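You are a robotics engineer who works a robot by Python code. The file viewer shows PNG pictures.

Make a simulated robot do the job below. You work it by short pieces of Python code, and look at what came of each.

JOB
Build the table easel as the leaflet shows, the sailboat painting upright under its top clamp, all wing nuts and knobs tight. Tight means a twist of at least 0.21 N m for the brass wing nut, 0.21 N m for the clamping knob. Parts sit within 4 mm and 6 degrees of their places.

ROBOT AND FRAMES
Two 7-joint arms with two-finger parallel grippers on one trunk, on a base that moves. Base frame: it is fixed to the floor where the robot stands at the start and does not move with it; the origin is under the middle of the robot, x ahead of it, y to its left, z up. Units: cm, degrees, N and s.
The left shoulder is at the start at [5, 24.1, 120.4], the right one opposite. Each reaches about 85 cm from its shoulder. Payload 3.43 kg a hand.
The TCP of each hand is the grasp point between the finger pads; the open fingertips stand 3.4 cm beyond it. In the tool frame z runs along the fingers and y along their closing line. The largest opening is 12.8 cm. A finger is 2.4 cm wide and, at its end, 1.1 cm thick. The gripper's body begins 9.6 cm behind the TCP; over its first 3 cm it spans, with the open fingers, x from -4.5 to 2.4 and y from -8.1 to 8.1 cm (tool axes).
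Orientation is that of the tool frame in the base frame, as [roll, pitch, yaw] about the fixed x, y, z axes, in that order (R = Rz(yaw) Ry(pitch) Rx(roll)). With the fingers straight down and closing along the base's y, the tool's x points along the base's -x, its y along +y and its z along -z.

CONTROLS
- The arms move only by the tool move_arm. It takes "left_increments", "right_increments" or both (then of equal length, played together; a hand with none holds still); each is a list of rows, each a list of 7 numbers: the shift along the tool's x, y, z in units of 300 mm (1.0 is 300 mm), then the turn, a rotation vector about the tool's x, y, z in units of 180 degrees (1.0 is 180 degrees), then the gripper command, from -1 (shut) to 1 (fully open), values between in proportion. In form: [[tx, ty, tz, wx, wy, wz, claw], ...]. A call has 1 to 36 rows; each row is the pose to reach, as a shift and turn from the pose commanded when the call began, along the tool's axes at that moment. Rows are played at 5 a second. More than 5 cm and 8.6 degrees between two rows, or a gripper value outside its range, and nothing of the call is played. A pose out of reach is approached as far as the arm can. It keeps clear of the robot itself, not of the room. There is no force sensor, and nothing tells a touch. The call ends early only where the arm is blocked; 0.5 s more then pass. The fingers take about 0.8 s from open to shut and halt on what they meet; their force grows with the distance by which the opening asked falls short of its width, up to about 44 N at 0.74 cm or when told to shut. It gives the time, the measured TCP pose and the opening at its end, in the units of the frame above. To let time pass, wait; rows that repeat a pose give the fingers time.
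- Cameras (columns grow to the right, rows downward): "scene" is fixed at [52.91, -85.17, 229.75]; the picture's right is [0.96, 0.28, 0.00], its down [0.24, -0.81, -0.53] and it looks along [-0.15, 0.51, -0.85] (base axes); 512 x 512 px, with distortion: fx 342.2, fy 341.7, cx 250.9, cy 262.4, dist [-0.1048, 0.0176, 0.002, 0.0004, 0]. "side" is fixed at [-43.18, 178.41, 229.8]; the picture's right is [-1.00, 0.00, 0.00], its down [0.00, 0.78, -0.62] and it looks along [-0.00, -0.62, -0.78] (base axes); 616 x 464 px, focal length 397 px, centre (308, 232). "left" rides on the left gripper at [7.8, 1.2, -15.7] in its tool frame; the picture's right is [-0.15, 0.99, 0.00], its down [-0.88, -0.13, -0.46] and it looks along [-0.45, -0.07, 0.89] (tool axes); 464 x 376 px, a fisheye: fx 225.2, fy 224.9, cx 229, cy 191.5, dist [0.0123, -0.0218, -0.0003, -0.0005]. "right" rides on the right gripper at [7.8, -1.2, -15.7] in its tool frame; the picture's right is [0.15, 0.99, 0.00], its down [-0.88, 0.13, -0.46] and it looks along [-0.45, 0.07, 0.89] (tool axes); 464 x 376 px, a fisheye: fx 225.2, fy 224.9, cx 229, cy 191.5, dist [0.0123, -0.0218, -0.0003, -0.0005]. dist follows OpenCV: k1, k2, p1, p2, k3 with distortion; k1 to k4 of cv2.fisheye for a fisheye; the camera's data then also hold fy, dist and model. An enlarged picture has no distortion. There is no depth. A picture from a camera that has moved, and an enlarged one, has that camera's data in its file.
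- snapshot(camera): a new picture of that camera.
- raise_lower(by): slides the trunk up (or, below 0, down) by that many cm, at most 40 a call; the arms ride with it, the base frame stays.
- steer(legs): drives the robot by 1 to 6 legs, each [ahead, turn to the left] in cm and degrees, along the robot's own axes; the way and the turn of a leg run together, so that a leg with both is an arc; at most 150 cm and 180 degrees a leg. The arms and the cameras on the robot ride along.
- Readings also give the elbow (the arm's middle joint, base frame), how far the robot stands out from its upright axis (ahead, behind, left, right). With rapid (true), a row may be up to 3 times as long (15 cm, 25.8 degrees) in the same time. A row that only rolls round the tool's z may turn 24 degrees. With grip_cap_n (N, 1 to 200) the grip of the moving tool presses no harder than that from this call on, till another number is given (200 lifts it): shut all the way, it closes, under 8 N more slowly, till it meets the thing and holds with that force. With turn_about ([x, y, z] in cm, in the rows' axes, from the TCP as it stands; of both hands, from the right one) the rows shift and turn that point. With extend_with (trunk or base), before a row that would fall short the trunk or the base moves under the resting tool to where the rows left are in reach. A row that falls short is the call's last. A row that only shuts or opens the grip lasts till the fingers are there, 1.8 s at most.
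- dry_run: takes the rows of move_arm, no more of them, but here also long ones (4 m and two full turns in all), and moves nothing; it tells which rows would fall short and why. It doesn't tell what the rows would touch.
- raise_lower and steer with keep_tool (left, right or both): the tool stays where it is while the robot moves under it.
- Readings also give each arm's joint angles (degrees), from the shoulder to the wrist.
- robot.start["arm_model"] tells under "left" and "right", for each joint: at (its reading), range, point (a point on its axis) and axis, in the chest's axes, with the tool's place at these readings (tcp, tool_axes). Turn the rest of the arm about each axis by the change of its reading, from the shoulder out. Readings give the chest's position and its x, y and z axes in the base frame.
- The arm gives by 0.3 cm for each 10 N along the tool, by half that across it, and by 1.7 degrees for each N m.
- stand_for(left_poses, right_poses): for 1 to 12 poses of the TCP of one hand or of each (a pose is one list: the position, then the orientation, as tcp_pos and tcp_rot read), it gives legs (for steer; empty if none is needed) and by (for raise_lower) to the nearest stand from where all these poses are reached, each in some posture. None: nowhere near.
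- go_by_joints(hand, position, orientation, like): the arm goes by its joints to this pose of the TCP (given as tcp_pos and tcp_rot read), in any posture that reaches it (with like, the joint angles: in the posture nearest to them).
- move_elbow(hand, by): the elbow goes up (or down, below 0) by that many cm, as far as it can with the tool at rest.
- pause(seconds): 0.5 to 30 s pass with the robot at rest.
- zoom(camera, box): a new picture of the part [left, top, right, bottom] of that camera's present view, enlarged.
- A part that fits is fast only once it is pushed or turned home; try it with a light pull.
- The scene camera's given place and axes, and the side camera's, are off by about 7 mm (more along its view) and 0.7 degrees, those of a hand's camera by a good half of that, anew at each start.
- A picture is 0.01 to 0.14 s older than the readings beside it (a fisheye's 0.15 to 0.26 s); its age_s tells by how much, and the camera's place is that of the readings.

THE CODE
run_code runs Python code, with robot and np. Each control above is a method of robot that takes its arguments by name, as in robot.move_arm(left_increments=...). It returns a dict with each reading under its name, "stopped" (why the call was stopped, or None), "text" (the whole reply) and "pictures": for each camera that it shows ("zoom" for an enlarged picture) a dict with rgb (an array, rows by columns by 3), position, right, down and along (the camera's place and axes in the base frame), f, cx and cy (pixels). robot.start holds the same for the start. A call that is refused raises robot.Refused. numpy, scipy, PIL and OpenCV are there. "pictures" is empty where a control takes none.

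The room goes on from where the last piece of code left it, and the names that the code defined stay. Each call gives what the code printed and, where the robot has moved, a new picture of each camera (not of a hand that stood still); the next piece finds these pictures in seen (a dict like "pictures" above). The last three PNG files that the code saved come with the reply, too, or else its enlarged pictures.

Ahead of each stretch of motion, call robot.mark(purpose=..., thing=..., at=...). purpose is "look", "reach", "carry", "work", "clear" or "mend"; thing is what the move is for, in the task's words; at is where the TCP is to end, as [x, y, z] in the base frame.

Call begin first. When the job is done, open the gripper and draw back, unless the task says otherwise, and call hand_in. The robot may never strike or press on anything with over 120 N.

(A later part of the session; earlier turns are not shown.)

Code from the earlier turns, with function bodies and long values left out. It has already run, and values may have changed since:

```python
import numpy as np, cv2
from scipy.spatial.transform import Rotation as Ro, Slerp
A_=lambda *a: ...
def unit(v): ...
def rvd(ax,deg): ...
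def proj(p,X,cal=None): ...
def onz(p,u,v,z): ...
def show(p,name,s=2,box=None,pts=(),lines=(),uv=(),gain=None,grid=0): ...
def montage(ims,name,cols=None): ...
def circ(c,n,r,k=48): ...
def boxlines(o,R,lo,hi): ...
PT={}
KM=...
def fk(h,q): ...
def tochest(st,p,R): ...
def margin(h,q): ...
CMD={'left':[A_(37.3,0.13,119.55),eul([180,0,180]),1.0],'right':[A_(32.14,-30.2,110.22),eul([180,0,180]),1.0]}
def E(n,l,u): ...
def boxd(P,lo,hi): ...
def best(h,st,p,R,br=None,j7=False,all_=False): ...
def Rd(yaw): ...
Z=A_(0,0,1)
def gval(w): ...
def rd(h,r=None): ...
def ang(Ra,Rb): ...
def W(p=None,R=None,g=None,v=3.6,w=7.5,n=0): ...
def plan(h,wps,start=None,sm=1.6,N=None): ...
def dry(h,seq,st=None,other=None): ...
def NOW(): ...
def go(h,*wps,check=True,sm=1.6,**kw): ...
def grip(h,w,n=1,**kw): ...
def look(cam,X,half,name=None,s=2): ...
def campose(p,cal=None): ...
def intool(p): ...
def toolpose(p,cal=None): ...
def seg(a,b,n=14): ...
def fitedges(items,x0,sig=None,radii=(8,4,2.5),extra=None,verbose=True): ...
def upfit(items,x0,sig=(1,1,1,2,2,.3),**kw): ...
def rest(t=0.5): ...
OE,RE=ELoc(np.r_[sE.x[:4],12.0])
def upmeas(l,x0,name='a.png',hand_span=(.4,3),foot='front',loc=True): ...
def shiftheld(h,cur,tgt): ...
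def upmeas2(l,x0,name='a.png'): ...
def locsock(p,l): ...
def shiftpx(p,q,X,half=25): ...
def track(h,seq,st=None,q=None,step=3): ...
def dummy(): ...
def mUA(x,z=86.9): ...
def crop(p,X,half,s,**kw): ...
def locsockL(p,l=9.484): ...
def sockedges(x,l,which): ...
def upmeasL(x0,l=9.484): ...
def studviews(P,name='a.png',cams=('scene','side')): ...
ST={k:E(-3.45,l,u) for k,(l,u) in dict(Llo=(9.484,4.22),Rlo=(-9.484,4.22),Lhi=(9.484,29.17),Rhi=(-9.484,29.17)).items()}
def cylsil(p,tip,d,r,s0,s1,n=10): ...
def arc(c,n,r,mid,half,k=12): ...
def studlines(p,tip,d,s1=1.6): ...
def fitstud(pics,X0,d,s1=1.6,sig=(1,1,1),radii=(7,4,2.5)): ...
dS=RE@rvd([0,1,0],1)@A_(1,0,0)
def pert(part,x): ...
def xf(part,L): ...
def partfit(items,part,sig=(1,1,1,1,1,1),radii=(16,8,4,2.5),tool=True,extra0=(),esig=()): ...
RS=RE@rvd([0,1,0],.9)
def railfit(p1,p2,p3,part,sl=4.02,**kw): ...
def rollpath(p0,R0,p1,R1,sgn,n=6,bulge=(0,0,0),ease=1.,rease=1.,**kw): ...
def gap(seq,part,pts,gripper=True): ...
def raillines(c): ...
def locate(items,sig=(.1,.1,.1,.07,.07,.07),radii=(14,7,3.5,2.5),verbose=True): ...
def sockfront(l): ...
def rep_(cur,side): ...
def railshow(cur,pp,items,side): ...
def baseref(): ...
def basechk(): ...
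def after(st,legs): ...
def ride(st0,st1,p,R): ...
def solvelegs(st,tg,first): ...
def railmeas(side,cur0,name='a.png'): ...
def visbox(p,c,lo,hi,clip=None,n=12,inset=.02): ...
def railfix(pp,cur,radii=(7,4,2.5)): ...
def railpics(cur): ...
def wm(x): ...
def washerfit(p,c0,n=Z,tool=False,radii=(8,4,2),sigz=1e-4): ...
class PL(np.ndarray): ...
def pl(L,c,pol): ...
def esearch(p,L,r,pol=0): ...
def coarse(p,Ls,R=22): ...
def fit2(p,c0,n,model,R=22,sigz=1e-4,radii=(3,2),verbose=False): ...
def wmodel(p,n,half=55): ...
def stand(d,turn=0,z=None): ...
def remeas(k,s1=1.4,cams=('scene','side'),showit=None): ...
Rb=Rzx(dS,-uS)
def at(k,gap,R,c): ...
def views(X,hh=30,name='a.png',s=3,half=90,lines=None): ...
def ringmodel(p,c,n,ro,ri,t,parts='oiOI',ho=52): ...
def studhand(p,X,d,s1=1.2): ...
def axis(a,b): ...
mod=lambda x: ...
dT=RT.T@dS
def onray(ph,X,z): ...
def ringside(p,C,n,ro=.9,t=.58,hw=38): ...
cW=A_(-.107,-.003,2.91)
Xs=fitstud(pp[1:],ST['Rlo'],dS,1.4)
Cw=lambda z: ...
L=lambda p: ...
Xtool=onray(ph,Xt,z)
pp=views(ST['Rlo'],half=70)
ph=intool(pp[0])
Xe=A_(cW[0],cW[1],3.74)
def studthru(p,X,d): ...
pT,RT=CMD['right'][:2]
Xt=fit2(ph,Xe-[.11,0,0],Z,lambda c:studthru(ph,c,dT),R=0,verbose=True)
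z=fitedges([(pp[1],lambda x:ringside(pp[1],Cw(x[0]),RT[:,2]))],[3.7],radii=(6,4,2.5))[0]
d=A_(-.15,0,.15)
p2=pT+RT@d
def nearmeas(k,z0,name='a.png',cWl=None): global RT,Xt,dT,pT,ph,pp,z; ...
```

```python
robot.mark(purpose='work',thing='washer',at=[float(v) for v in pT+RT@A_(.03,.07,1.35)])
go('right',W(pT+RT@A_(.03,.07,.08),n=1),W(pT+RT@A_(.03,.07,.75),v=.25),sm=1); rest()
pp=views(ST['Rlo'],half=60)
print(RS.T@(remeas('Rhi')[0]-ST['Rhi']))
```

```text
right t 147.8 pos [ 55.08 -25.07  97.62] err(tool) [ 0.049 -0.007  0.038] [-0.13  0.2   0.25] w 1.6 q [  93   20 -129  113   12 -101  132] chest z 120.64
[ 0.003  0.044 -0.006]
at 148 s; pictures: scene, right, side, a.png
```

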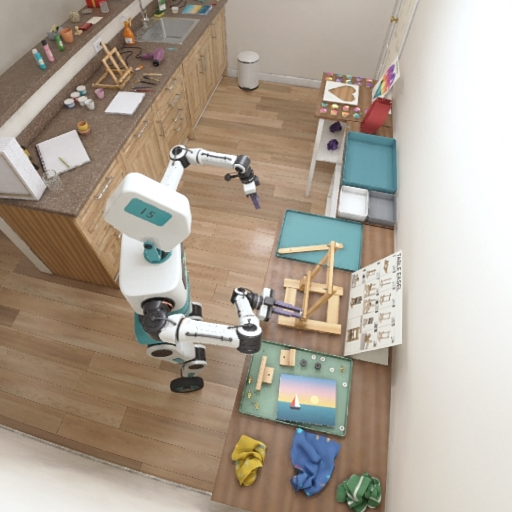

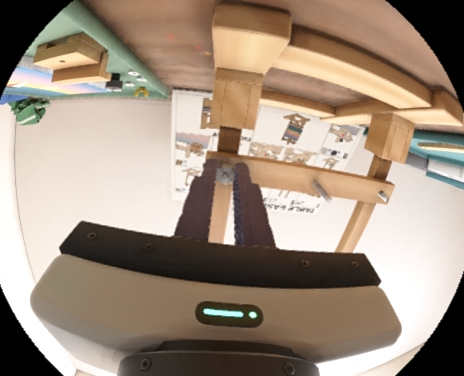

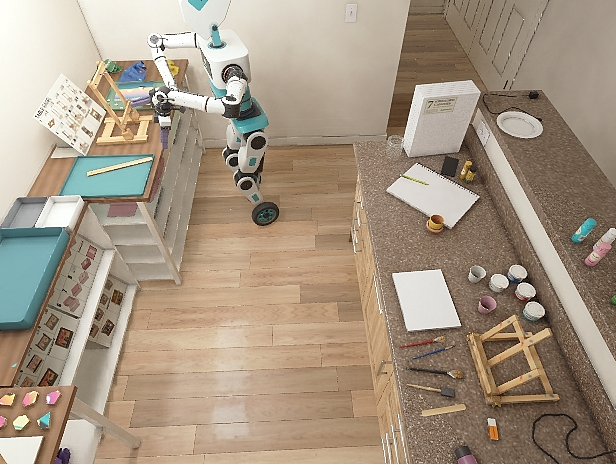

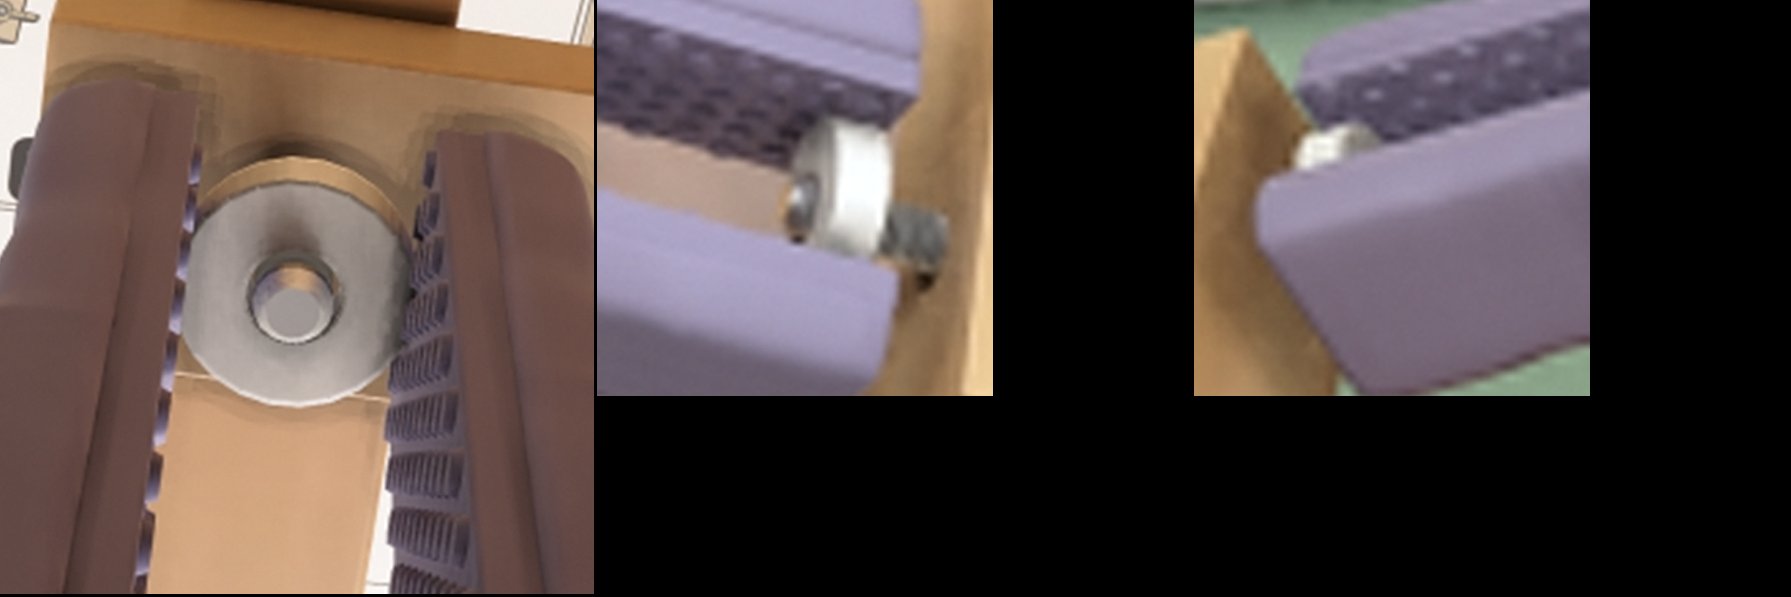

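```python
import itertools
print(KM['right']['lim'].tolist())
def sc_(h,s,p,R):
    b=best(h,s,p,R,br=[0]); return -99 if b is None else b[0]
def wd(s,p,R,h='right'):
    pc,Rc=tochest(s,p,R); return np.linalg.norm(pc-23.6*Rc[:,2]-A_(5,24.12*(1 if h=='left' else -1),0))
res=[]
for x,y,hd,zz in itertools.product(np.arange(-6,19,3.),np.arange(-56,-19,4.),np.arange(0,61,10.),(114,120,126,132)):
    s=(x,y,hd,zz); D={k:wd(s,A_(*PT[k][:2],88.85),Rd(5)) for k in ('w4','n4','w5','w6')}
    if D['w4']>60: continue
    m=[sc_('right',s,ST[k]-dS*3.5,Rb) for k in ST]
    res.append((min(m),s,m,D))
for key in ('w4','n4','w5','w6'):
    print(key)
    for r in sorted([r for r in res if r[3][key]<=60.2],key=lambda r:-r[0])[:5]: print('  ',np.round(r[1]),np.round(r[2]),{k:round(v,1) for k,v in r[3].items()})
```

```text
[[-66.0, 170.0], [-23.0, 147.0], [-147.0, 147.0], [2.0, 144.0], [-164.0, 164.0], [-115.0, 115.0], [-172.0, 172.0]]
w4
   [  0. -48.  60. 132.] [17. 22. 16. 19.] {'w4': np.float64(58.3), 'n4': np.float64(62.4), 'w5': np.float64(63.1), 'w6': np.float64(64.0)}
   [  0. -40.  50. 132.] [16. 25. 17. 14.] {'w4': np.float64(59.0), 'n4': np.float64(63.1), 'w5': np.float64(64.2), 'w6': np.float64(66.1)}
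   [  0. -36.  40. 126.] [14. 14. 18. 14.] {'w4': np.float64(59.5), 'n4': np.float64(63.7), 'w5': np.float64(64.9), 'w6': np.float64(67.0)}
   [  0. -40.  50. 126.] [15. 14. 17. 14.] {'w4': np.float64(57.3), 'n4': np.float64(61.5), 'w5': np.float64(62.6), 'w6': np.float64(64.6)}
   [  3. -48.  60. 132.] [14. 21. 15. 17.] {'w4': np.float64(55.6), 'n4': np.float64(59.6), 'w5': np.float64(60.3), 'w6': np.float64(61.1)}
n4
   [  3. -48.  60. 132.] [14. 21. 15. 17.] {'w4': np.float64(55.6), 'n4': np.float64(59.6), 'w5': np.float64(60.3), 'w6': np.float64(61.1)}
   [  0. -44.  60. 126.] [17. 11. 15. 12.] {'w4': np.float64(55.7), 'n4': np.float64(59.9), 'w5': np.float64(61.0), 'w6': np.float64(63.0)}
   [  6. -48.  60. 132.] [11. 17. 11. 15.] {'w4': np.float64(53.0), 'n4': np.float64(56.9), 'w5': np.float64(57.5), 'w6': np.float64(58.3)}
   [  3. -44.  60. 132.] [14. 21. 13. 10.] {'w4': np.float64(54.7), 'n4': np.float64(58.7), 'w5': np.float64(59.7), 'w6': np.float64(61.7)}
   [  6. -40.  50. 132.] [11. 14. 13.  9.] {'w4': np.float64(53.5), 'n4': np.float64(57.5), 'w5': np.float64(58.5), 'w6': np.float64(60.5)}
w5
   [  6. -48.  60. 132.] [11. 17. 11. 15.] {'w4': np.float64(53.0), 'n4': np.float64(56.9), 'w5': np.float64(57.5), 'w6': np.float64(58.3)}
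   [  3. -44.  60. 132.] [14. 21. 13. 10.] {'w4': np.float64(54.7), 'n4': np.float64(58.7), 'w5': np.float64(59.7), 'w6': np.float64(61.7)}
   [  6. -40.  50. 132.] [11. 14. 13.  9.] {'w4': np.float64(53.5), 'n4': np.float64(57.5), 'w5': np.float64(58.5), 'w6': np.float64(60.5)}
   [  3. -40.  50. 126.] [12.  9. 14. 11.] {'w4': np.float64(54.5), 'n4': np.float64(58.6), 'w5': np.float64(59.7), 'w6': np.float64(61.7)}
   [  9. -48.  60. 132.] [ 8. 11. 12. 13.] {'w4': np.float64(50.3), 'n4': np.float64(54.2), 'w5': np.float64(54.7), 'w6': np.float64(55.5)}
w6
   [  6. -48.  60. 132.] [11. 17. 11. 15.] {'w4': np.float64(53.0), 'n4': np.float64(56.9), 'w5': np.float64(57.5), 'w6': np.float64(58.3)}
   [  9. -48.  60. 132.] [ 8. 11. 12. 13.] {'w4': np.float64(50.3), 'n4': np.float64(54.2), 'w5': np.float64(54.7), 'w6': np.float64(55.5)}
   [  3. -52.  60. 126.] [13.  8. 18. 13.] {'w4': np.float64(55.0), 'n4': np.float64(59.1), 'w5': np.float64(59.4), 'w6': np.float64(59.2)}
   [  3. -44.  60. 126.] [14.  8. 12.  9.] {'w4': np.float64(52.9), 'n4': np.float64(57.0), 'w5': np.float64(58.1), 'w6': np.float64(60.1)}
   [  6. -40.  50. 126.] [ 9.  8. 15.  8.] {'w4': np.float64(51.6), 'n4': np.float64(55.7), 'w5': np.float64(56.8), 'w6': np.float64(58.9)}
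at 148 s; pictures: none, as the robot has not moved
```

```python
st=NOW(); res=[]
print(after(st,[[5,20]]))
for a,t,zz in itertools.product(np.arange(-4,15,2.),np.arange(-10,41,5.),(120.6,126,131)):
    s=tuple(after(st,[[a,t]])[:3])+(zz,); D={k:wd(s,A_(*PT[k][:2],88.85),Rd(5)) for k in ('w4','n4','w5','w6')}
    if D['w4']>60: continue
    m=[sc_('right',s,ST[k]-dS*3.5,Rb) for k in ST]+[sc_('right',s,A_(*PT[k][:2],88.85),Rd(5)) for k in ('n1','n3')]
    res.append((min(m),s,m,D,(a,t)))
for key in ('w4','n4'):
  for zz in (120.6,126,131):
    print(key,zz)
    for r in sorted([r for r in res if r[3][key]<=60 and r[1][3]==zz],key=lambda r:-r[0])[:3]: print('  ',r[4],np.round(r[1]),np.round(r[2]),[round(float(v),1) for k,v in r[3].items()])
```

```text
(np.float64(1.2841749522933634), np.float64(-29.88820886972992), 44.0, 120.64)
w4 120.6
   (np.float64(0.0), np.float64(20.0)) [ -3. -33.  44. 121.] [11. 11. 21. 12. 14. 31.] [59.7, 63.9, 65.5, 68.8]
   (np.float64(2.0), np.float64(15.0)) [ -1. -32.  39. 121.] [12.  9. 21. 13. 13. 30.] [59.4, 63.5, 65.1, 68.3]
   (np.float64(2.0), np.float64(20.0)) [ -1. -32.  44. 121.] [10.  8. 18.  8. 11. 29.] [58.0, 62.1, 63.9, 67.5]
w4 126
   (np.float64(6.0), np.float64(5.0)) [  3. -30.  29. 126.] [12. 17. 14. 12. 15. 23.] [59.9, 64.0, 65.4, 68.2]
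   (np.float64(8.0), np.float64(5.0)) [  4. -29.  29. 126.] [11. 14. 13.  8. 12. 24.] [58.0, 62.1, 63.6, 66.7]
   (np.float64(8.0), np.float64(0.0)) [  4. -29.  24. 126.] [ 8. 16. 11. 13. 14. 25.] [59.7, 63.8, 65.2, 67.8]
w4 131
   (np.float64(8.0), np.float64(5.0)) [  4. -29.  29. 131.] [11. 21. 12.  9. 18. 26.] [59.4, 63.4, 64.9, 67.9]
   (np.float64(6.0), np.float64(10.0)) [  2. -30.  34. 131.] [15. 26. 16.  8. 19. 26.] [59.6, 63.6, 65.2, 68.4]
   (np.float64(4.0), np.float64(15.0)) [  1. -31.  39. 131.] [18. 28. 17.  7. 19. 29.] [60.0, 63.9, 65.6, 68.9]
n4 120.6
   (np.float64(8.0), np.float64(10.0)) [  4. -29.  34. 121.] [ 8.  7. 15.  6.  6. 24.] [55.5, 59.6, 61.3, 64.9]
   (np.float64(6.0), np.float64(15.0)) [  2. -30.  39. 121.] [ 8.  8. 19.  5.  8. 26.] [55.8, 60.0, 61.8, 65.5]
   (np.float64(10.0), np.float64(5.0)) [  6. -28.  29. 121.] [ 4.  6. 14.  7.  5. 22.] [55.2, 59.3, 60.9, 64.3]
n4 126
   (np.float64(14.0), np.float64(-5.0)) [ 10. -28.  19. 126.] [ 3.  8.  5.  7.  8. 21.] [55.9, 59.9, 61.4, 64.2]
   (np.float64(14.0), np.float64(0.0)) [ 10. -27.  24. 126.] [ 6.  5.  7.  2.  6. 22.] [54.1, 58.2, 59.8, 63.1]
   (np.float64(12.0), np.float64(5.0)) [  8. -27.  29. 126.] [ 9.  8. 11.  1.  7. 24.] [54.4, 58.5, 60.1, 63.7]
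n4 131
   (np.float64(14.0), np.float64(0.0)) [ 10. -27.  24. 131.] [ 7.  8.  5.  3. 12. 24.] [55.6, 59.6, 61.1, 64.4]
   (np.float64(12.0), np.float64(5.0)) [  8. -27.  29. 131.] [11. 11. 11.  2. 13. 25.] [55.9, 59.8, 61.4, 65.0]
   (np.float64(14.0), np.float64(5.0)) [ 10. -26.  29. 131.] [ 9.  3.  8. -2. 11. 24.] [54.1, 58.0, 59.7, 63.6]
at 148 s; pictures: none, as the robot has not moved
```

```python
for (a,t) in ((8,10),(9,10),(7,13),(6,16),(10,7)):
  for zz in (120.6,123,125):
    s=tuple(after(st,[[a,t]])[:3])+(zz,)
    print(a,t,zz,np.round([sc_('right',s,ST[k]-dS*3.5,Rb) for k in ST]),np.round([wd(s,A_(*PT[k][:2],88.85),Rd(5)) for k in ('w4','n4','w5')],1))
pT,RT=CMD['right'][:2]
go('right',W(pT+RT@A_(0,0,.75),v=.35),sm=1); rest()
pp=views(ST['Rlo'],half=60)
print(RS.T@(remeas('Rhi')[0]-ST['Rhi']))
```

```text
8 10 120.6 [ 8.  7. 15.  6.] [55.5 59.6 61.3]
8 10 123 [ 9. 10. 15.  5.] [55.9 60.  61.7]
8 10 125 [11. 13. 14.  4.] [56.3 60.3 62. ]
9 10 120.6 [ 7.  6. 15.  4.] [54.6 58.7 60.4]
9 10 123 [ 8.  8. 14.  3.] [55.  59.1 60.8]
9 10 125 [10. 13. 14.  2.] [55.4 59.5 61.2]
7 13 120.6 [ 8.  8. 18.  5.] [55.5 59.6 61.4]
7 13 123 [ 9. 10. 17.  4.] [55.9 60.  61.8]
7 13 125 [11. 13. 17.  3.] [56.3 60.4 62.1]
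6 16 120.6 [ 8.  8. 19.  4.] [55.6 59.7 61.5]
6 16 123 [ 8. 11. 17.  3.] [56.  60.1 61.9]
6 16 125 [11. 13. 16.  2.] [56.4 60.5 62.3]
10 7 120.6 [ 4.  5. 14.  5.] [54.5 58.7 60.4]
10 7 123 [ 8.  7. 13.  4.] [54.9 59.  60.7]
10 7 125 [10. 13. 13.  3.] [55.4 59.4 61.1]
right t 149.5 pos [ 55.62 -25.1   97.59] err(tool) [-0.043 -0.085 -0.184] [-0.04  0.2   0.27] w 1.59 q [  95   20 -130  112   13 -100  132] chest z 119.89
[-0.053 -0.016  0.002]
at 150 s; pictures: scene, right, side, a.png
```

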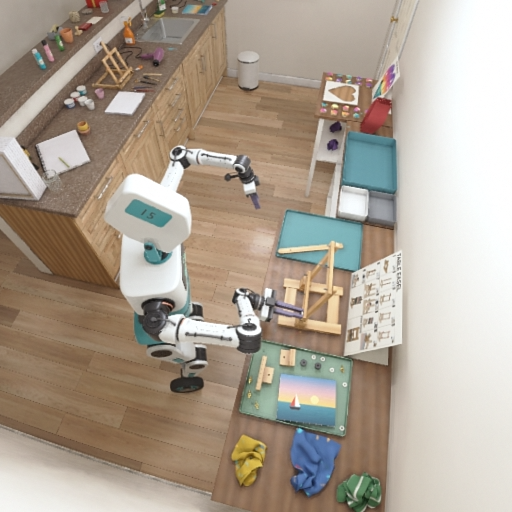

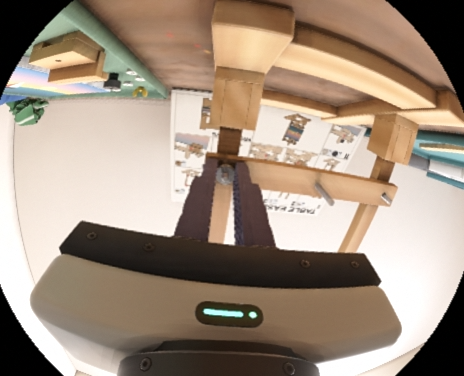

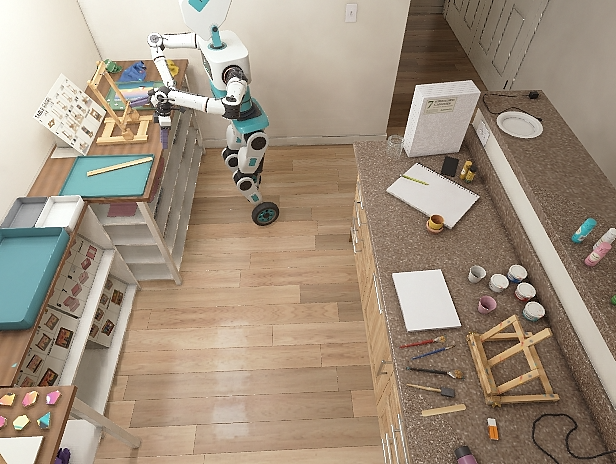

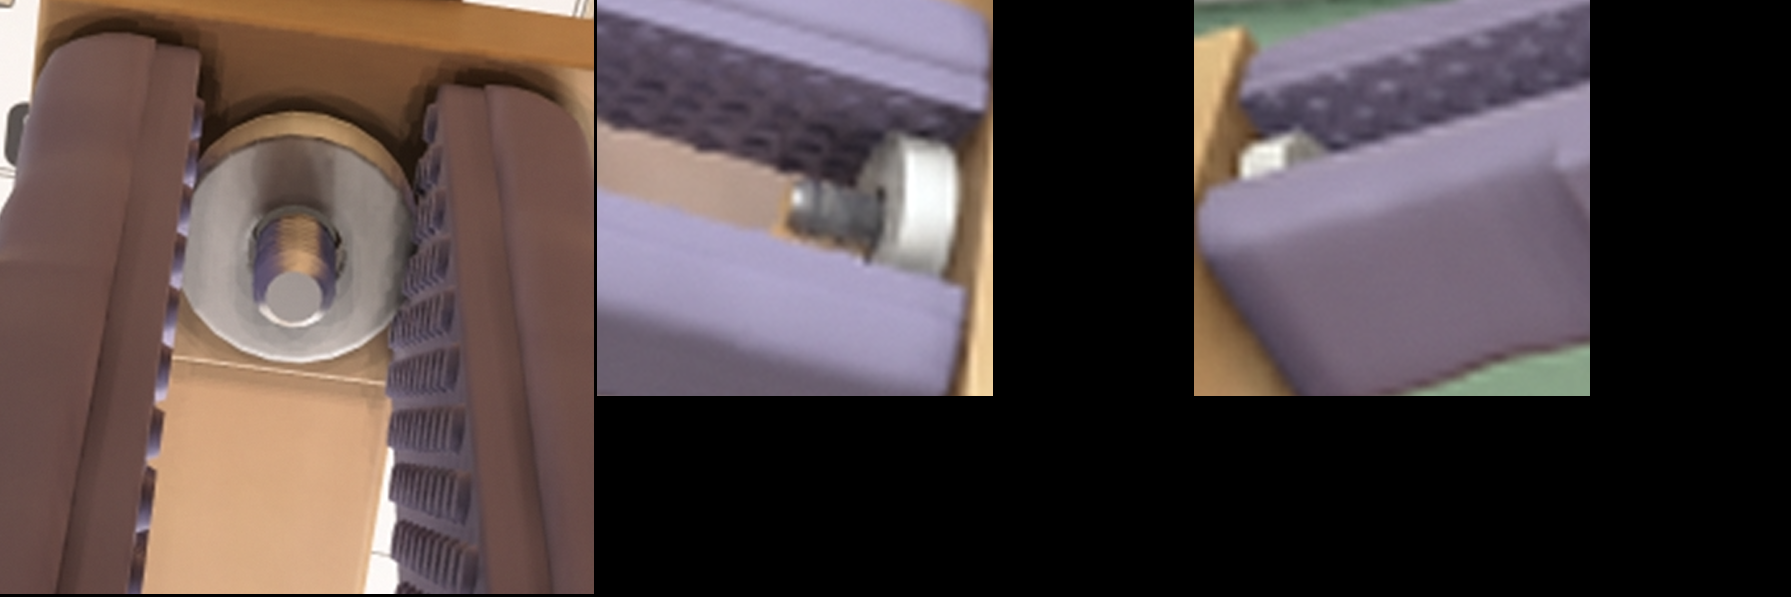

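```python
zt=look('scene',A_(72,-41,86),30)
WC={}
for k in ('w2','w3','w4','w5'):
    c0=onz(zt,*proj(zt,PT[k]),85.91)
    WC[k]=fit2(zt,c0,-Z,wmodel(zt,-Z) if False else (lambda c:[pl(circ(c,Z,.88,30),c,-1),pl(circ(c,Z,.35,20),c,1)]),R=10); print(k,WC[k])
def fingers(p,R,w,zt_=3.4):
    L=[]
    for s in (1,-1): L+=boxlines(p,R,[-1.2,min(s*w/2,s*(w/2+1.2)),zt_-2.4],[1.2,max(s*w/2,s*(w/2+1.2)),zt_])
    return L
show(zt,'a.png',3,lines=[circ(WC[k],Z,.9) for k in WC]+fingers(A_(*WC['w2'][:2],88.83),Rd(95),2.7)+fingers(A_(*WC['w4'][:2],88.83),Rd(50),2.7))
```

```text
w2 [ 67.99  -37.903  85.91 ]
w3 [ 71.933 -37.726  85.91 ]
w4 [ 76.452 -41.298  85.91 ]
w5 [ 82.563 -45.974  85.91 ]
at 150 s; pictures: a.png
```

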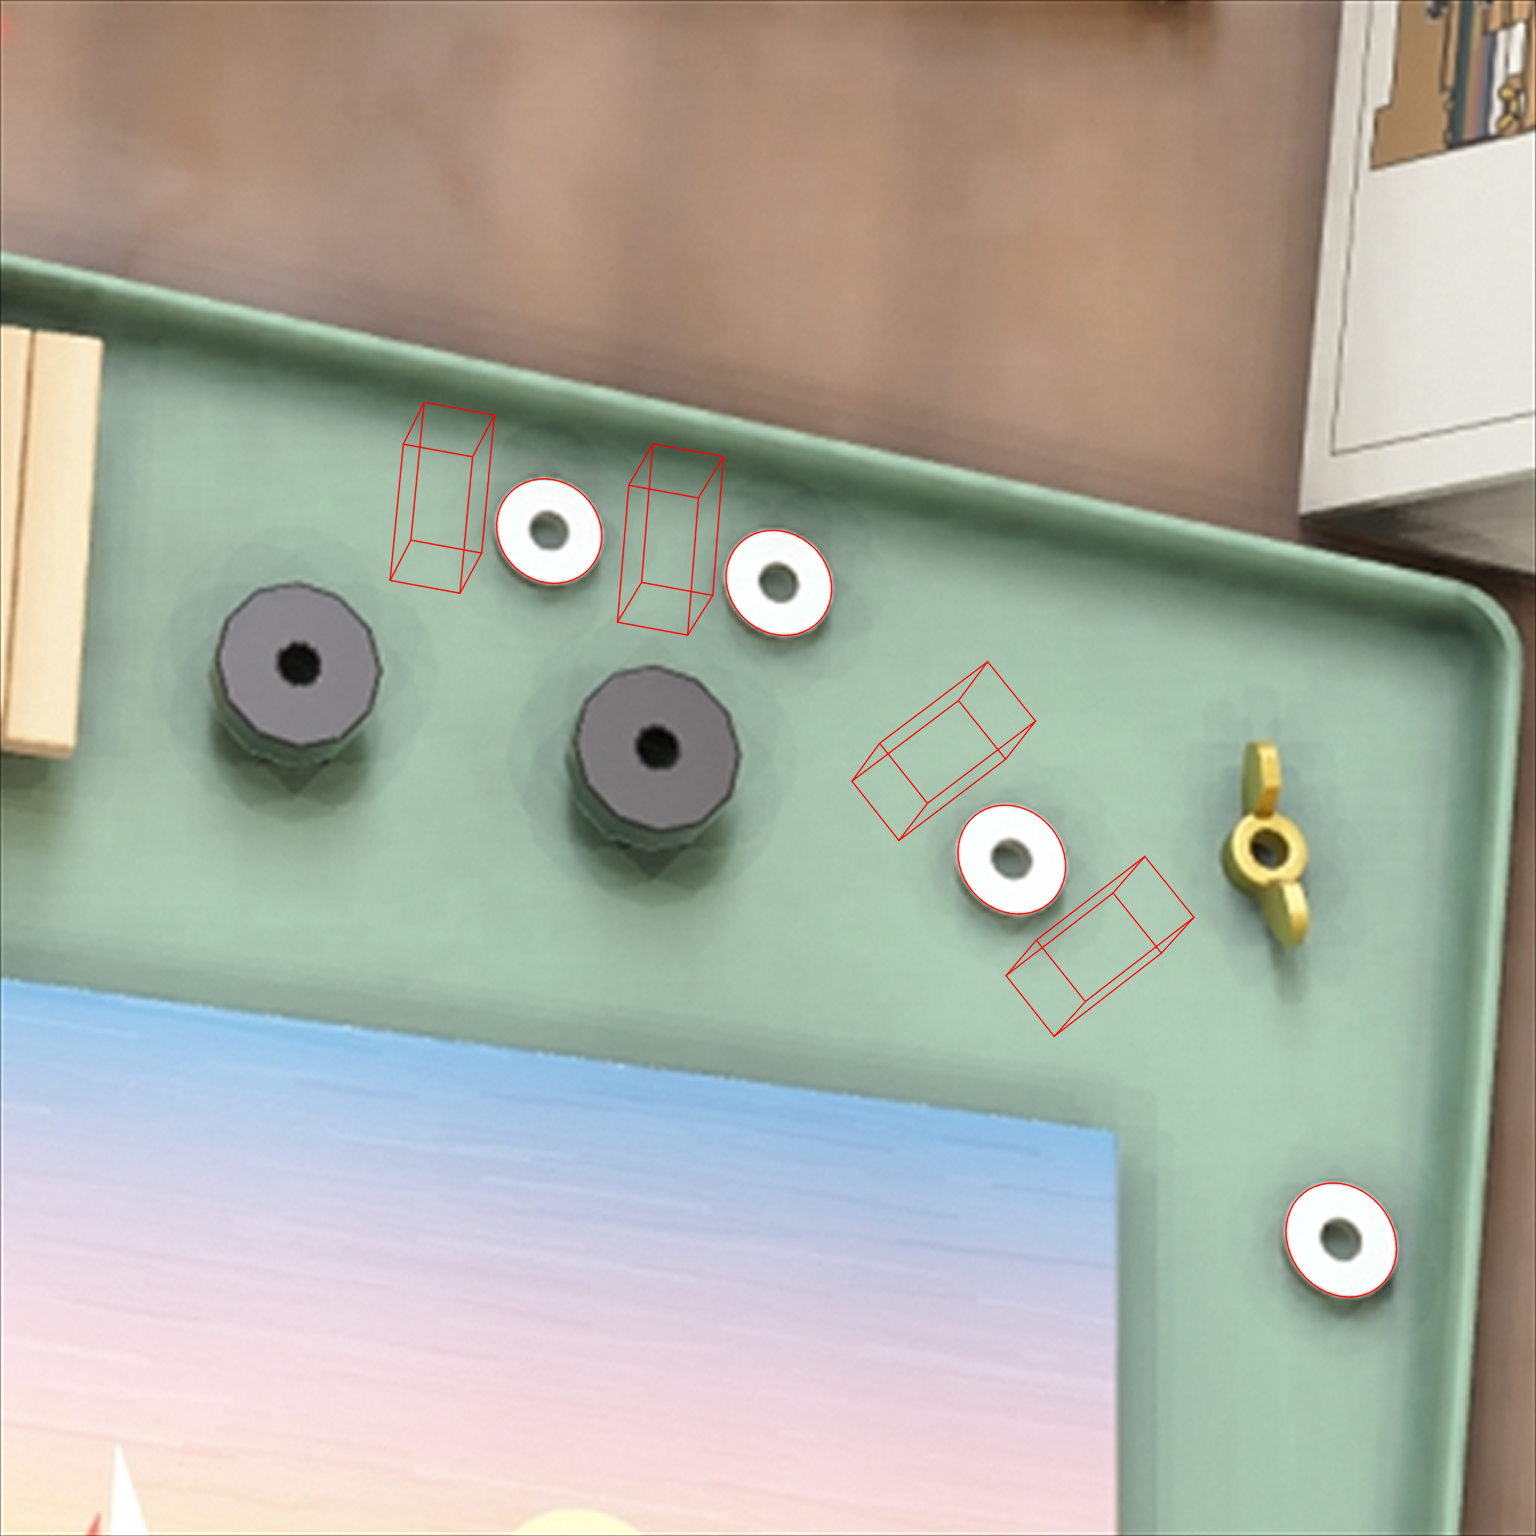

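```python
open('col.py','w').write('''
OB={}
def obox(name,o,R,lo,hi): OB[name]=(A_(o),R,A_(lo),A_(hi))
def boxpts(lo,hi,s=1.2):
    g=[np.linspace(a,b,max(2,int(np.ceil((b-a)/s))+1)) for a,b in zip(lo,hi)]
    P=np.stack(np.meshgrid(*g),-1).reshape(-1,3); m=((P==A_(lo))|(P==A_(hi))).any(1); return P[m]
_BODY=np.vstack([boxpts([-4.5,-8.1,-12.6],[2.4,8.1,-9.6],1.6),boxpts([-4.5,-6,-19],[3.5,6,-12.6],2)])
def handpts(h,w):
    F=np.vstack([boxpts([-1.2,w/2,0],[1.2,w/2+1.3,3.4],.8),boxpts([-1.4,w/2,-9.6],[1.4,w/2+2.4,0],1.2)])
    sg=1 if h=='left' else -1
    return {'fing':np.vstack([F,F*[1,-1,1]]),'body':_BODY,'cam':boxpts([4,1.2*sg-2.5,-19.5],[10.5,1.2*sg+2.5,-14.5],2)}
def obd(P,skip=()):
    b=(1e9,None)
    for k,(o,R,lo,hi) in OB.items():
        if k in skip: continue
        d=boxd((P-o)@R,lo,hi).min()
        if d<b[0]: b=(d,k)
    return b
def clr(h,seq,held=None,st=None,q=None,skip=(),verbose=True):
    st=st or NOW(); tr=track(h,seq,st=st,q=q); out=[]
    C=rvd(Z,st[2]); o=A_(st[0],st[1],st[3])
    for i,((p,R,g),t) in enumerate(zip(seq,tr)):
        H=handpts(h,max((g+1)*6.4,1.5)); r={}
        if held is not None: H['held']=held
        for k,P in H.items(): r[k]=obd(p+P@R.T,skip)
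        J=fk(h,t[:7])[2]@C.T+o; Wr=p-23.6*R[:,2]; d,k=obd(seg(J[3],Wr,10),skip); r['arm']=(d-5.5,k)
        out.append(r)
        if verbose: print(i,np.round(p,1),np.round(t[:7]).astype(int),'m',int(margin(h,t[:7]).min()),'e%.1f'%t[7],' '.join('%s %.1f %s;'%(k,v[0],v[1]) for k,v in r.items() if v[0]<6))
    return tr,out
''')
exec(open('col.py').read())
I3=np.eye(3)
obox('table',[0,0,0],I3,[38,-110,0],[100,45,85.3])
RB=rvd(Z,5.095)
for k,l in (('L',9.484),('R',-9.484)):
    obox('up'+k,E(0,l,0),RS,[-.8,-1.1,-1],[.8,1.1,33.5]); obox('sock'+k,E(0,l,0),RE,[-2,-2.1,-6],[2,2.1,0])
for k in ST: obox('st'+k,ST[k],RS,[0,-.3,-.3],[1.6,.3,.3])
for k in ('lo','hi'):
    c=(ST['L'+k]+ST['R'+k])/2; obox('rail'+k,c,RS,[1.5,-11.5,-1.4],[2.8,11.5,1.4]); obox('stC'+k,c,RS,[-2.6,-.3,-.3],[1.6,.3,.3])
ps=dict(robot.start['pictures']['scene'],cam='scene')
zb=look('scene',A_(62,-35,90),75)
print([np.round(onz(zb,u/1.05,v/1.05,87.2),1) for u,v in ((176,183),(396,226),(403,64),(197,30))])
print([np.round(onz(zb,u/1.05,v/1.05,z_),1) for u,v,z_ in ((408,303,85),(183,337,87.4),(237,281,89),(101,424,91),(135,303,91),(163,345,87.4))])
dummy()
```

```text
[array([ 49.7, -26.8,  87.2]), array([ 77.5, -25. ,  87.2]), array([75.4, -1.9, 87.2]), array([47.4, -4.3, 87.2])]
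[array([ 80.6, -33.5,  85. ]), array([ 54.9, -45.6,  87.4]), array([ 59.6, -37.8,  89. ]), array([ 48.2, -58.4,  91. ]), array([ 48.5, -44.2,  91. ]), array([ 52.8, -47.1,  87.4])]
at 150 s; pictures: a.png
```

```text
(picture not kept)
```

```python
obox('base',[OE[0],OE[1],85],RB,[-11,-12,0],[18,12,3.2])
Rl=rvd(Z,4.5)@rvd([0,1,0],24)
obox('leaf',[78.8,-12,85],Rl,[0,-22,0],[10,22,30])
obox('clamp',[55.83,-41.7,85.3],rvd(Z,5),[-1.8,-3.4,0],[4,3.4,4.8])
obox('ledge',[51.43,-50.56,85.3],rvd(Z,5),[-4.5,-7.5,0],[2,7.5,6])
for k in ('k1','k2'): obox(k,[*PT[k][:2],85.3],I3,[-1.3,-1.3,0],[1.3,1.3,2.5])
def slerp(Ra,Rb_,t): return Slerp([0,1],Ro.from_matrix([Ra,Rb_]))(t).as_matrix()
p0,R0,_=CMD['right']; G=gval(2.6)
for yw in (95,-85):
    R2=Rd(yw); pw=A_(*WC['w2'][:2],92.3)
    pa=p0-dS*4
    wps=[W(g=G,n=1),W(pa,v=2),W([51.5,-33,99],slerp(R0,R2,.3)),W([60,-38,97],slerp(R0,R2,.75)),W(pw,R2)]
    seq=plan('right',wps); print(yw,len(seq),dry('right',seq)); clr('right',seq)
```

```text
95 20 every row is in reach
0 [ 55.8 -25.   97.5] [  95   20 -130  112   13 -100  132] m 15 e0.0 fing 0.1 raillo; cam 5.2 table;
1 [ 55.2 -25.1  97.7] [  95   20 -130  113   14 -101  132] m 14 e0.0 fing 0.7 raillo; cam 5.4 table;
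2 [ 53.6 -25.2  98. ] [  95   19 -129  116   14 -104  132] m 10 e0.0 fing 1.3 stRlo; cam 5.8 table;
3 [ 52.2 -25.8  98.4] [  96   20 -129  120   15 -105  132] m 10 e0.0 fing 2.4 stRlo;
4 [ 51.8 -27.2  98.6] [ 100   24 -132  125   15 -100  128] m 14 e0.0 fing 2.9 stRlo;
5 [ 51.7 -28.9  98.7] [ 105   30 -135  130   15  -92  123] m 12 e0.0 fing 3.4 stRlo;
6 [ 51.6 -30.6  98.8] [ 111   36 -138  134   15  -83  117] m 8 e0.0 fing 4.2 stRlo;
7 [ 51.6 -32.2  98.9] [ 117   42 -142  136   17  -73  109] m 4 e0.0 fing 5.3 stRlo;
8 [ 52.2 -33.3  98.8] [ 124   46 -146  135   21  -62   99] m 1 e0.0 fing 5.9 stRlo;
9 [ 53.4 -34.1  98.6] [ 126   51 -146  132   29  -53   84] m 1 e0.0 fing 5.9 raillo;
10 [ 54.6 -34.8  98.3] [ 128   54 -146  127   40  -45   68] m 1 e0.0 fing 5.8 raillo;
11 [ 55.9 -35.6  98. ] [ 130   54 -146  122   55  -40   49] m 1 e0.0 fing 5.3 clamp;
12 [ 57.1 -36.3  97.7] [ 130   53 -146  115   71  -38   29] m 1 e0.0 fing 4.6 clamp;
13 [ 58.3 -37.   97.4] [ 130   51 -146  108   87  -39    9] m 1 e0.0 fing 3.8 clamp;
14 [ 59.6 -37.7  97. ] [ 127   49 -144  101  100  -42   -8] m 2 e0.0 fing 3.0 clamp;
15 [ 61.4 -38.   96.2] [ 122   45 -141   91  109  -48  -23] m 6 e0.0 fing 2.1 clamp;
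16 [ 63.4 -38.   95. ] [ 116   41 -137   79  116  -55  -36] m 9 e0.0 fing 2.0 clamp;
17 [ 65.5 -37.9  93.8] [ 109   35 -134   64  121  -62  -48] m 12 e0.0 fing 2.9 k1;
18 [ 67.3 -37.9  92.7] [ 103   28 -132   49  124  -70  -58] m 14 e0.0 fing 2.0 k1;
19 [ 68.  -37.9  92.3] [ 100   25 -132   41  125  -73  -63] m 15 e0.0 fing 1.6 k1;
-85 20 every row is in reach
0 [ 55.8 -25.   97.5] [  95   20 -130  112   13 -100  132] m 15 e0.0 fing 0.1 raillo; cam 5.2 table;
1 [ 55.2 -25.1  97.7] [  95   20 -130  113   14 -101  132] m 14 e0.0 fing 0.7 raillo; cam 5.4 table;
2 [ 53.6 -25.2  98. ] [  95   19 -129  116   14 -104  132] m 10 e0.0 fing 1.3 stRlo; cam 5.8 table;
3 [ 52.2 -25.8  98.4] [  95   19 -127  118   16 -107  133] m 7 e0.0 fing 2.3 stRlo;
4 [ 51.8 -27.2  98.6] [  94   22 -124  120   20 -108  135] m 6 e0.0 fing 2.6 stRlo;
5 [ 51.7 -28.9  98.7] [  94   25 -120  121   25 -109  137] m 6 e0.0 fing 3.0 stRlo;
6 [ 51.6 -30.6  98.8] [  94   28 -116  123   29 -109  139] m 6 e0.0 fing 4.2 stRlo;
7 [ 51.6 -32.2  98.9] [  93   32 -112  123   34 -108  141] m 6 e0.0 fing 5.5 raillo;
8 [ 52.2 -33.4  98.8] [  93   35 -108  122   39 -107  142] m 8 e0.0 fing 5.8 clamp;
9 [ 53.4 -34.1  98.6] [  93   37 -105  119   44 -104  142] m 10 e0.0 fing 5.1 clamp;
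10 [ 54.6 -34.8  98.3] [  92   39 -102  115   49 -101  142] m 13 e0.0 fing 4.5 clamp;
11 [ 55.9 -35.6  98. ] [ 92  41 -99 110  53 -99 141] m 15 e0.0 fing 3.9 clamp;
12 [ 57.1 -36.3  97.7] [ 91  42 -96 105  58 -97 140] m 18 e0.0 fing 3.5 clamp; body 5.6 upR;
13 [ 58.3 -37.   97.4] [ 91  44 -94 100  63 -95 139] m 19 e0.0 fing 3.2 clamp; body 4.1 upR;
14 [ 59.6 -37.7  97. ] [ 90  44 -92  94  67 -93 138] m 21 e0.0 fing 2.8 clamp; body 4.3 upR;
15 [ 61.4 -38.   96.2] [ 89  43 -90  85  72 -91 136] m 23 e0.0 fing 2.1 clamp; body 5.0 upR;
16 [ 63.4 -38.   95. ] [ 87  40 -89  74  76 -90 132] m 25 e0.0 fing 2.0 clamp; body 5.4 upR; cam 3.2 upR; arm 4.9 railhi;
17 [ 65.5 -37.9  93.8] [ 86  37 -87  62  80 -88 128] m 26 e0.0 fing 2.6 k1; cam 0.8 upR; arm 4.9 railhi;
18 [ 67.3 -37.9  92.7] [ 84  32 -85  48  84 -88 123] m 27 e0.0 fing 1.8 k1; cam 1.8 upR;
19 [ 68.  -37.9  92.3] [ 84  30 -85  41  85 -88 121] m 27 e0.0 fing 1.6 k1; cam 2.3 upR;
at 150 s; pictures: scene, side
```

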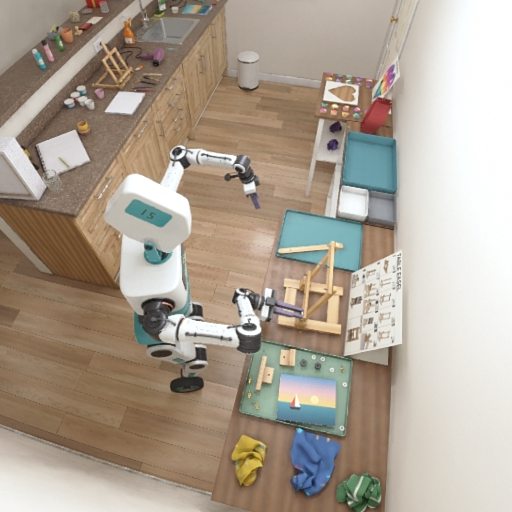

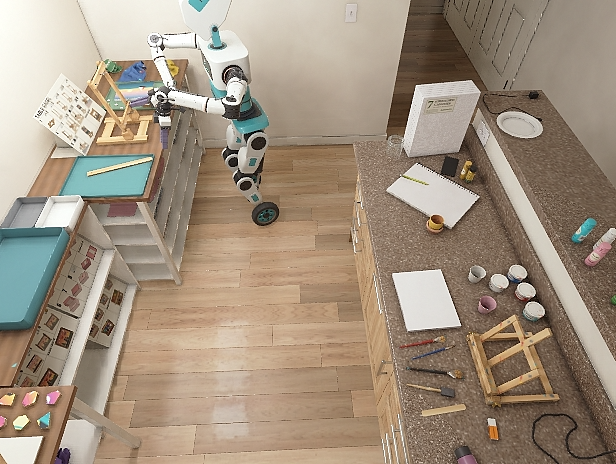

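```python
def ori(pitch,roll):
    """pitch 0 = Rd(5) ... 1 = Rb, then a roll about the tool's z (roll -90 gives Rd(95))"""
    return slerp(Rd(5),Rb,pitch)@rvd(Z,roll)
print(ang(ori(0,-90),Rd(95)))
R2=Rd(93)
for f in ((.55,-5,.1,-45),(.65,10,.15,-35),(.5,-15,.1,-60)):
    wps=[W(g=G,n=1),W(pa,v=2),W([51.5,-33,99],ori(f[0],f[1]),w=8),W([60,-38,97.5],ori(f[2],f[3]),w=8),W(pw,R2,w=8)]
    seq=plan('right',wps); tr,o=clr('right',seq,verbose=False); print(f,len(seq),[int(margin('right',t[:7]).min()) for t in tr],np.round(tr[-1]),min(r['cam'][0] for r in o),min(r['body'][0] for r in o))
dummy()
```

```text
1.9979382925686035e-14
(0.55, -5, 0.1, -45) 21 [15, 13, 10, 10, 15, 16, 15, 16, 19, 23, 24, 24, 25, 25, 26, 27, 28, 29, 31, 32, 32] [  94.   28. -114.   41.  109.  -79.  -59.    0.] 5.2381085874071545 6.932010469616577
(0.65, 10, 0.15, -35) 23 [15, 14, 11, 9, 12, 16, 14, 14, 16, 20, 25, 25, 25, 26, 26, 27, 28, 29, 30, 31, 32, 33, 33] [  94.   28. -113.   41.  109.  -79.  -58.    0.] 5.2381085874071545 6.610891063172175
(0.5, -15, 0.1, -60) 21 [15, 14, 11, 9, 14, 17, 16, 16, 17, 20, 22, 22, 21, 22, 22, 23, 24, 26, 27, 29, 30] [  95.   28. -117.   41.  112.  -78.  -59.    0.] 5.2381085874071545 7.554871589804342
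at 150 s; pictures: a.png
```

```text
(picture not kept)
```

```python
robot.mark(purpose='clear',thing='washer',at=[float(v) for v in pa])
grip('right',2.6)
f=(.55,-5,.1,-45)
wps=[W(pa,v=2),W([51.5,-33,99],ori(f[0],f[1]),w=8),W([60,-38,97.5],ori(f[2],f[3]),w=8),W(pw,R2,w=8)]
robot.mark(purpose='reach',thing='washer',at=[float(pw[0]),float(pw[1]),88.83])
go('right',*wps); rest()
def wpick(k,name='a.png'):
    """washer on the tray, seen from the hand"""
    global pk
    pT,RT=CMD['right'][:2]; pk=look('right',WC[k],32); q=intool(pk); n=RT.T@-Z
    c0=RT.T@(WC[k]-(pT+rd('right')[0])/2)
    m=lambda c:[pl(arc(c,n,.88,[-1,0,0],75,16),c,-1),pl(circ(c,n,.35,20),c,1),pl(arc(c+n*.55,n,.9,[1,0,0],50,12),c,-1)]
    c=fit2(q,c0,n,m,R=30); print('expected',c0,'seen',c,'world',toolpose(pk)[0]+toolpose(pk)[1]@c,WC[k])
    ps=look('scene',WC[k],16); pl_=look('scene',ST['Rlo'],14)
    montage([crop(q,c,200,1.5,lines=m(c)),crop(ps,WC[k],150,2,lines=[circ(WC[k],Z,.9)]),crop(pl_,ST['Rlo'],75,4)],name)
    return c
c=wpick('w2')
```

```text
right t 150.8 pos [ 55.65 -25.11  97.62] err(tool) [-0.078 -0.097 -0.162] [-0.09 -0.   -0.16] w 2.59 q [  95   20 -130  112   13 -100  132] chest z 119.9
right t 155.3 pos [ 67.92 -37.82  92.41] err(tool) [-0.087  0.065 -0.11 ] [-0.2 -0.2  0.1] w 2.59 q [  93   28 -111   41  107  -79  -58] chest z 120.19
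expected [ 0.022 -0.004  6.41 ] seen [0.099 0.113 6.41 ] world [ 67.998 -37.802  85.861] [ 67.99  -37.903  85.91 ]
at 156 s; pictures: scene, right, side, a.png
```

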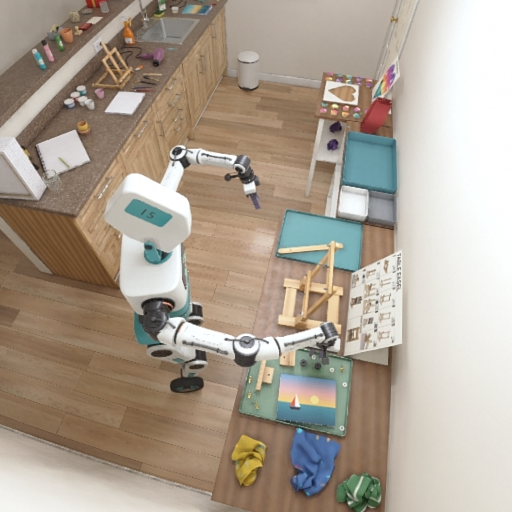

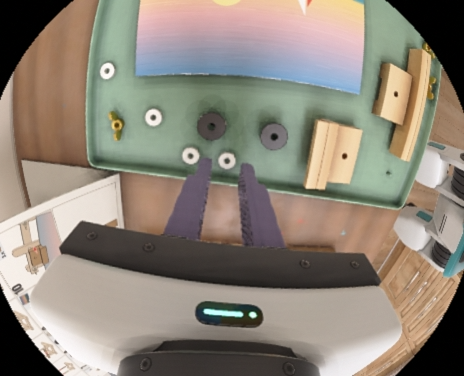

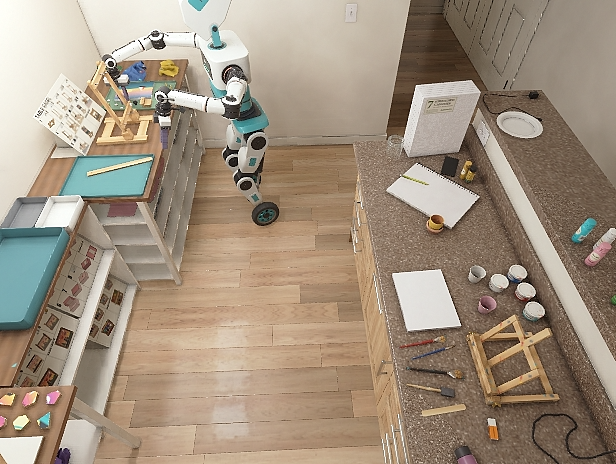

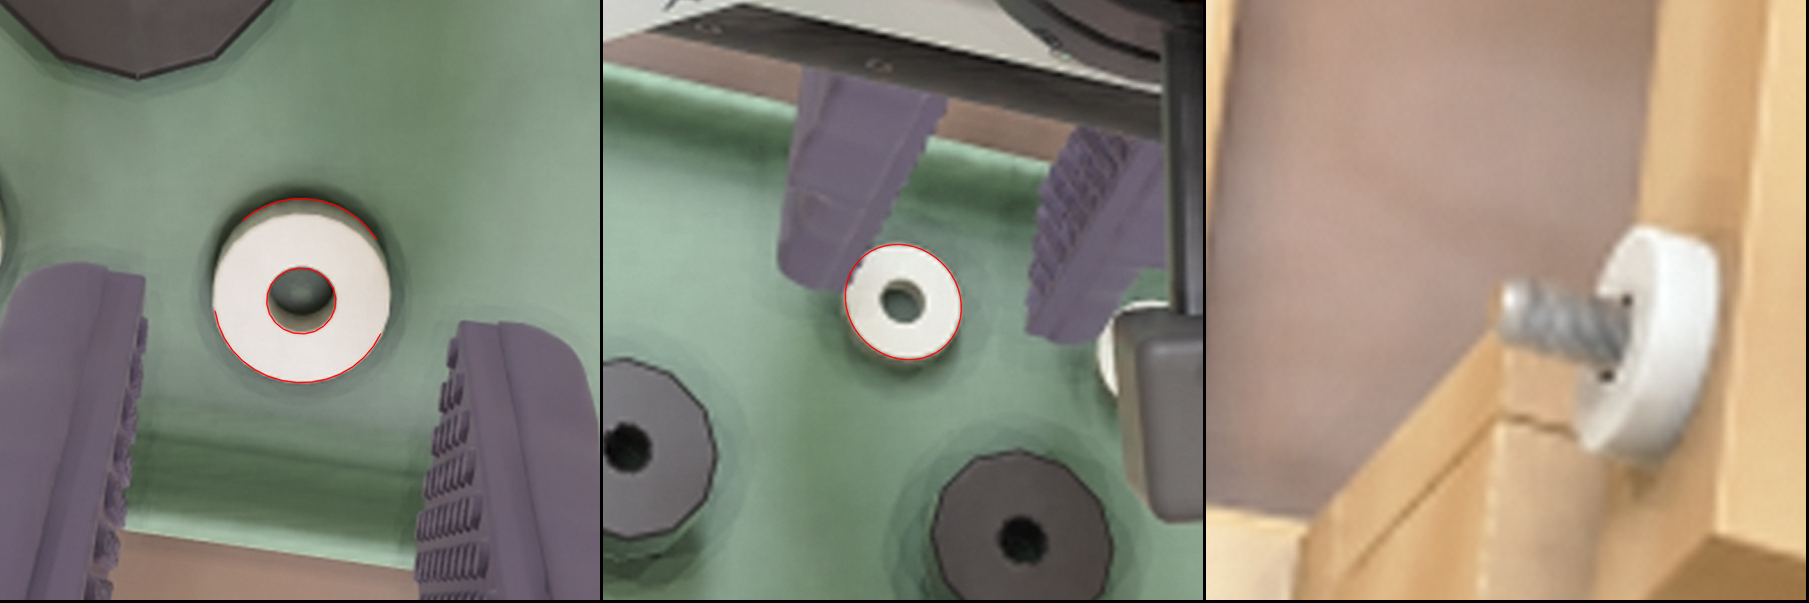

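```python
KEEP={}
for k in ('ch','lh','n4','k1','k2','pTL','pTR'): KEEP['w2_'+k]=look('right',PT[k],45 if k in('ch','lh') else 30)
montage([show(KEEP['w2_'+k],None,1.3) for k in ('ch','lh','n4','k1','k2','pTL')],'b.png',3)
def wgrab(c,zt=2.93):
    pT,RT=CMD['right'][:2]; p=pT+RT@(c-[0,0,zt])
    go('right',W(pT+RT@A_(c[0],c[1],1.5),v=1.5),W(p,v=1),sm=1)
    grip('right',0,grip_cap_n=20); rest()
def wheld(name='a.png',z=2.93):
    global cW,phw
    pT,RT=CMD['right'][:2]; phw=intool(look('right',pT+RT@A_(0,0,2.9),30))
    c=fit2(phw,A_(0,0,z),Z,lambda c:[pl(circ(c,Z,.36,20),c,1),pl(arc(c,Z,.88,[-1,0,0],52,14),c,-1)],R=25)
    mod=lambda x: ringmodel(phw,x[:3],axis(x[3],x[4]),.881,.363,.576)
    x=fitedges([(phw,mod)],[*c,0,0],sig=[1,1,.03,.02,.02],radii=(4,2.5))
    cW=x[:3]+[.012,0,0]; a=crop(phw,cW,130,3,lines=mod(x))
    if name: montage([a],name)
    return a
wgrab(c); wheld(); print(cW)
```

```text
right t 156.9 pos [ 67.86 -38.03  88.79] err(tool) [0.02  0.023 0.03 ] [ 0.  -0.3  0.2] w 2.59 q [  89   28 -110   40  106  -76  -59] chest z 120.19
right t 158.2 pos [ 67.87 -38.04  88.8 ] err(tool) [0.031 0.014 0.02 ] [ 0.  -0.3  0.2] w 1.72 q [  89   28 -111   40  106  -76  -59] chest z 120.19
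fit [-0.082 -0.001  2.805 -0.017  0.015] sd [0.017 0.004 0.043 0.008 0.012] n 75 / 76 mad 0.34
[-0.07  -0.001  2.805]
at 159 s; pictures: scene, right, side, b.png, a.png
```

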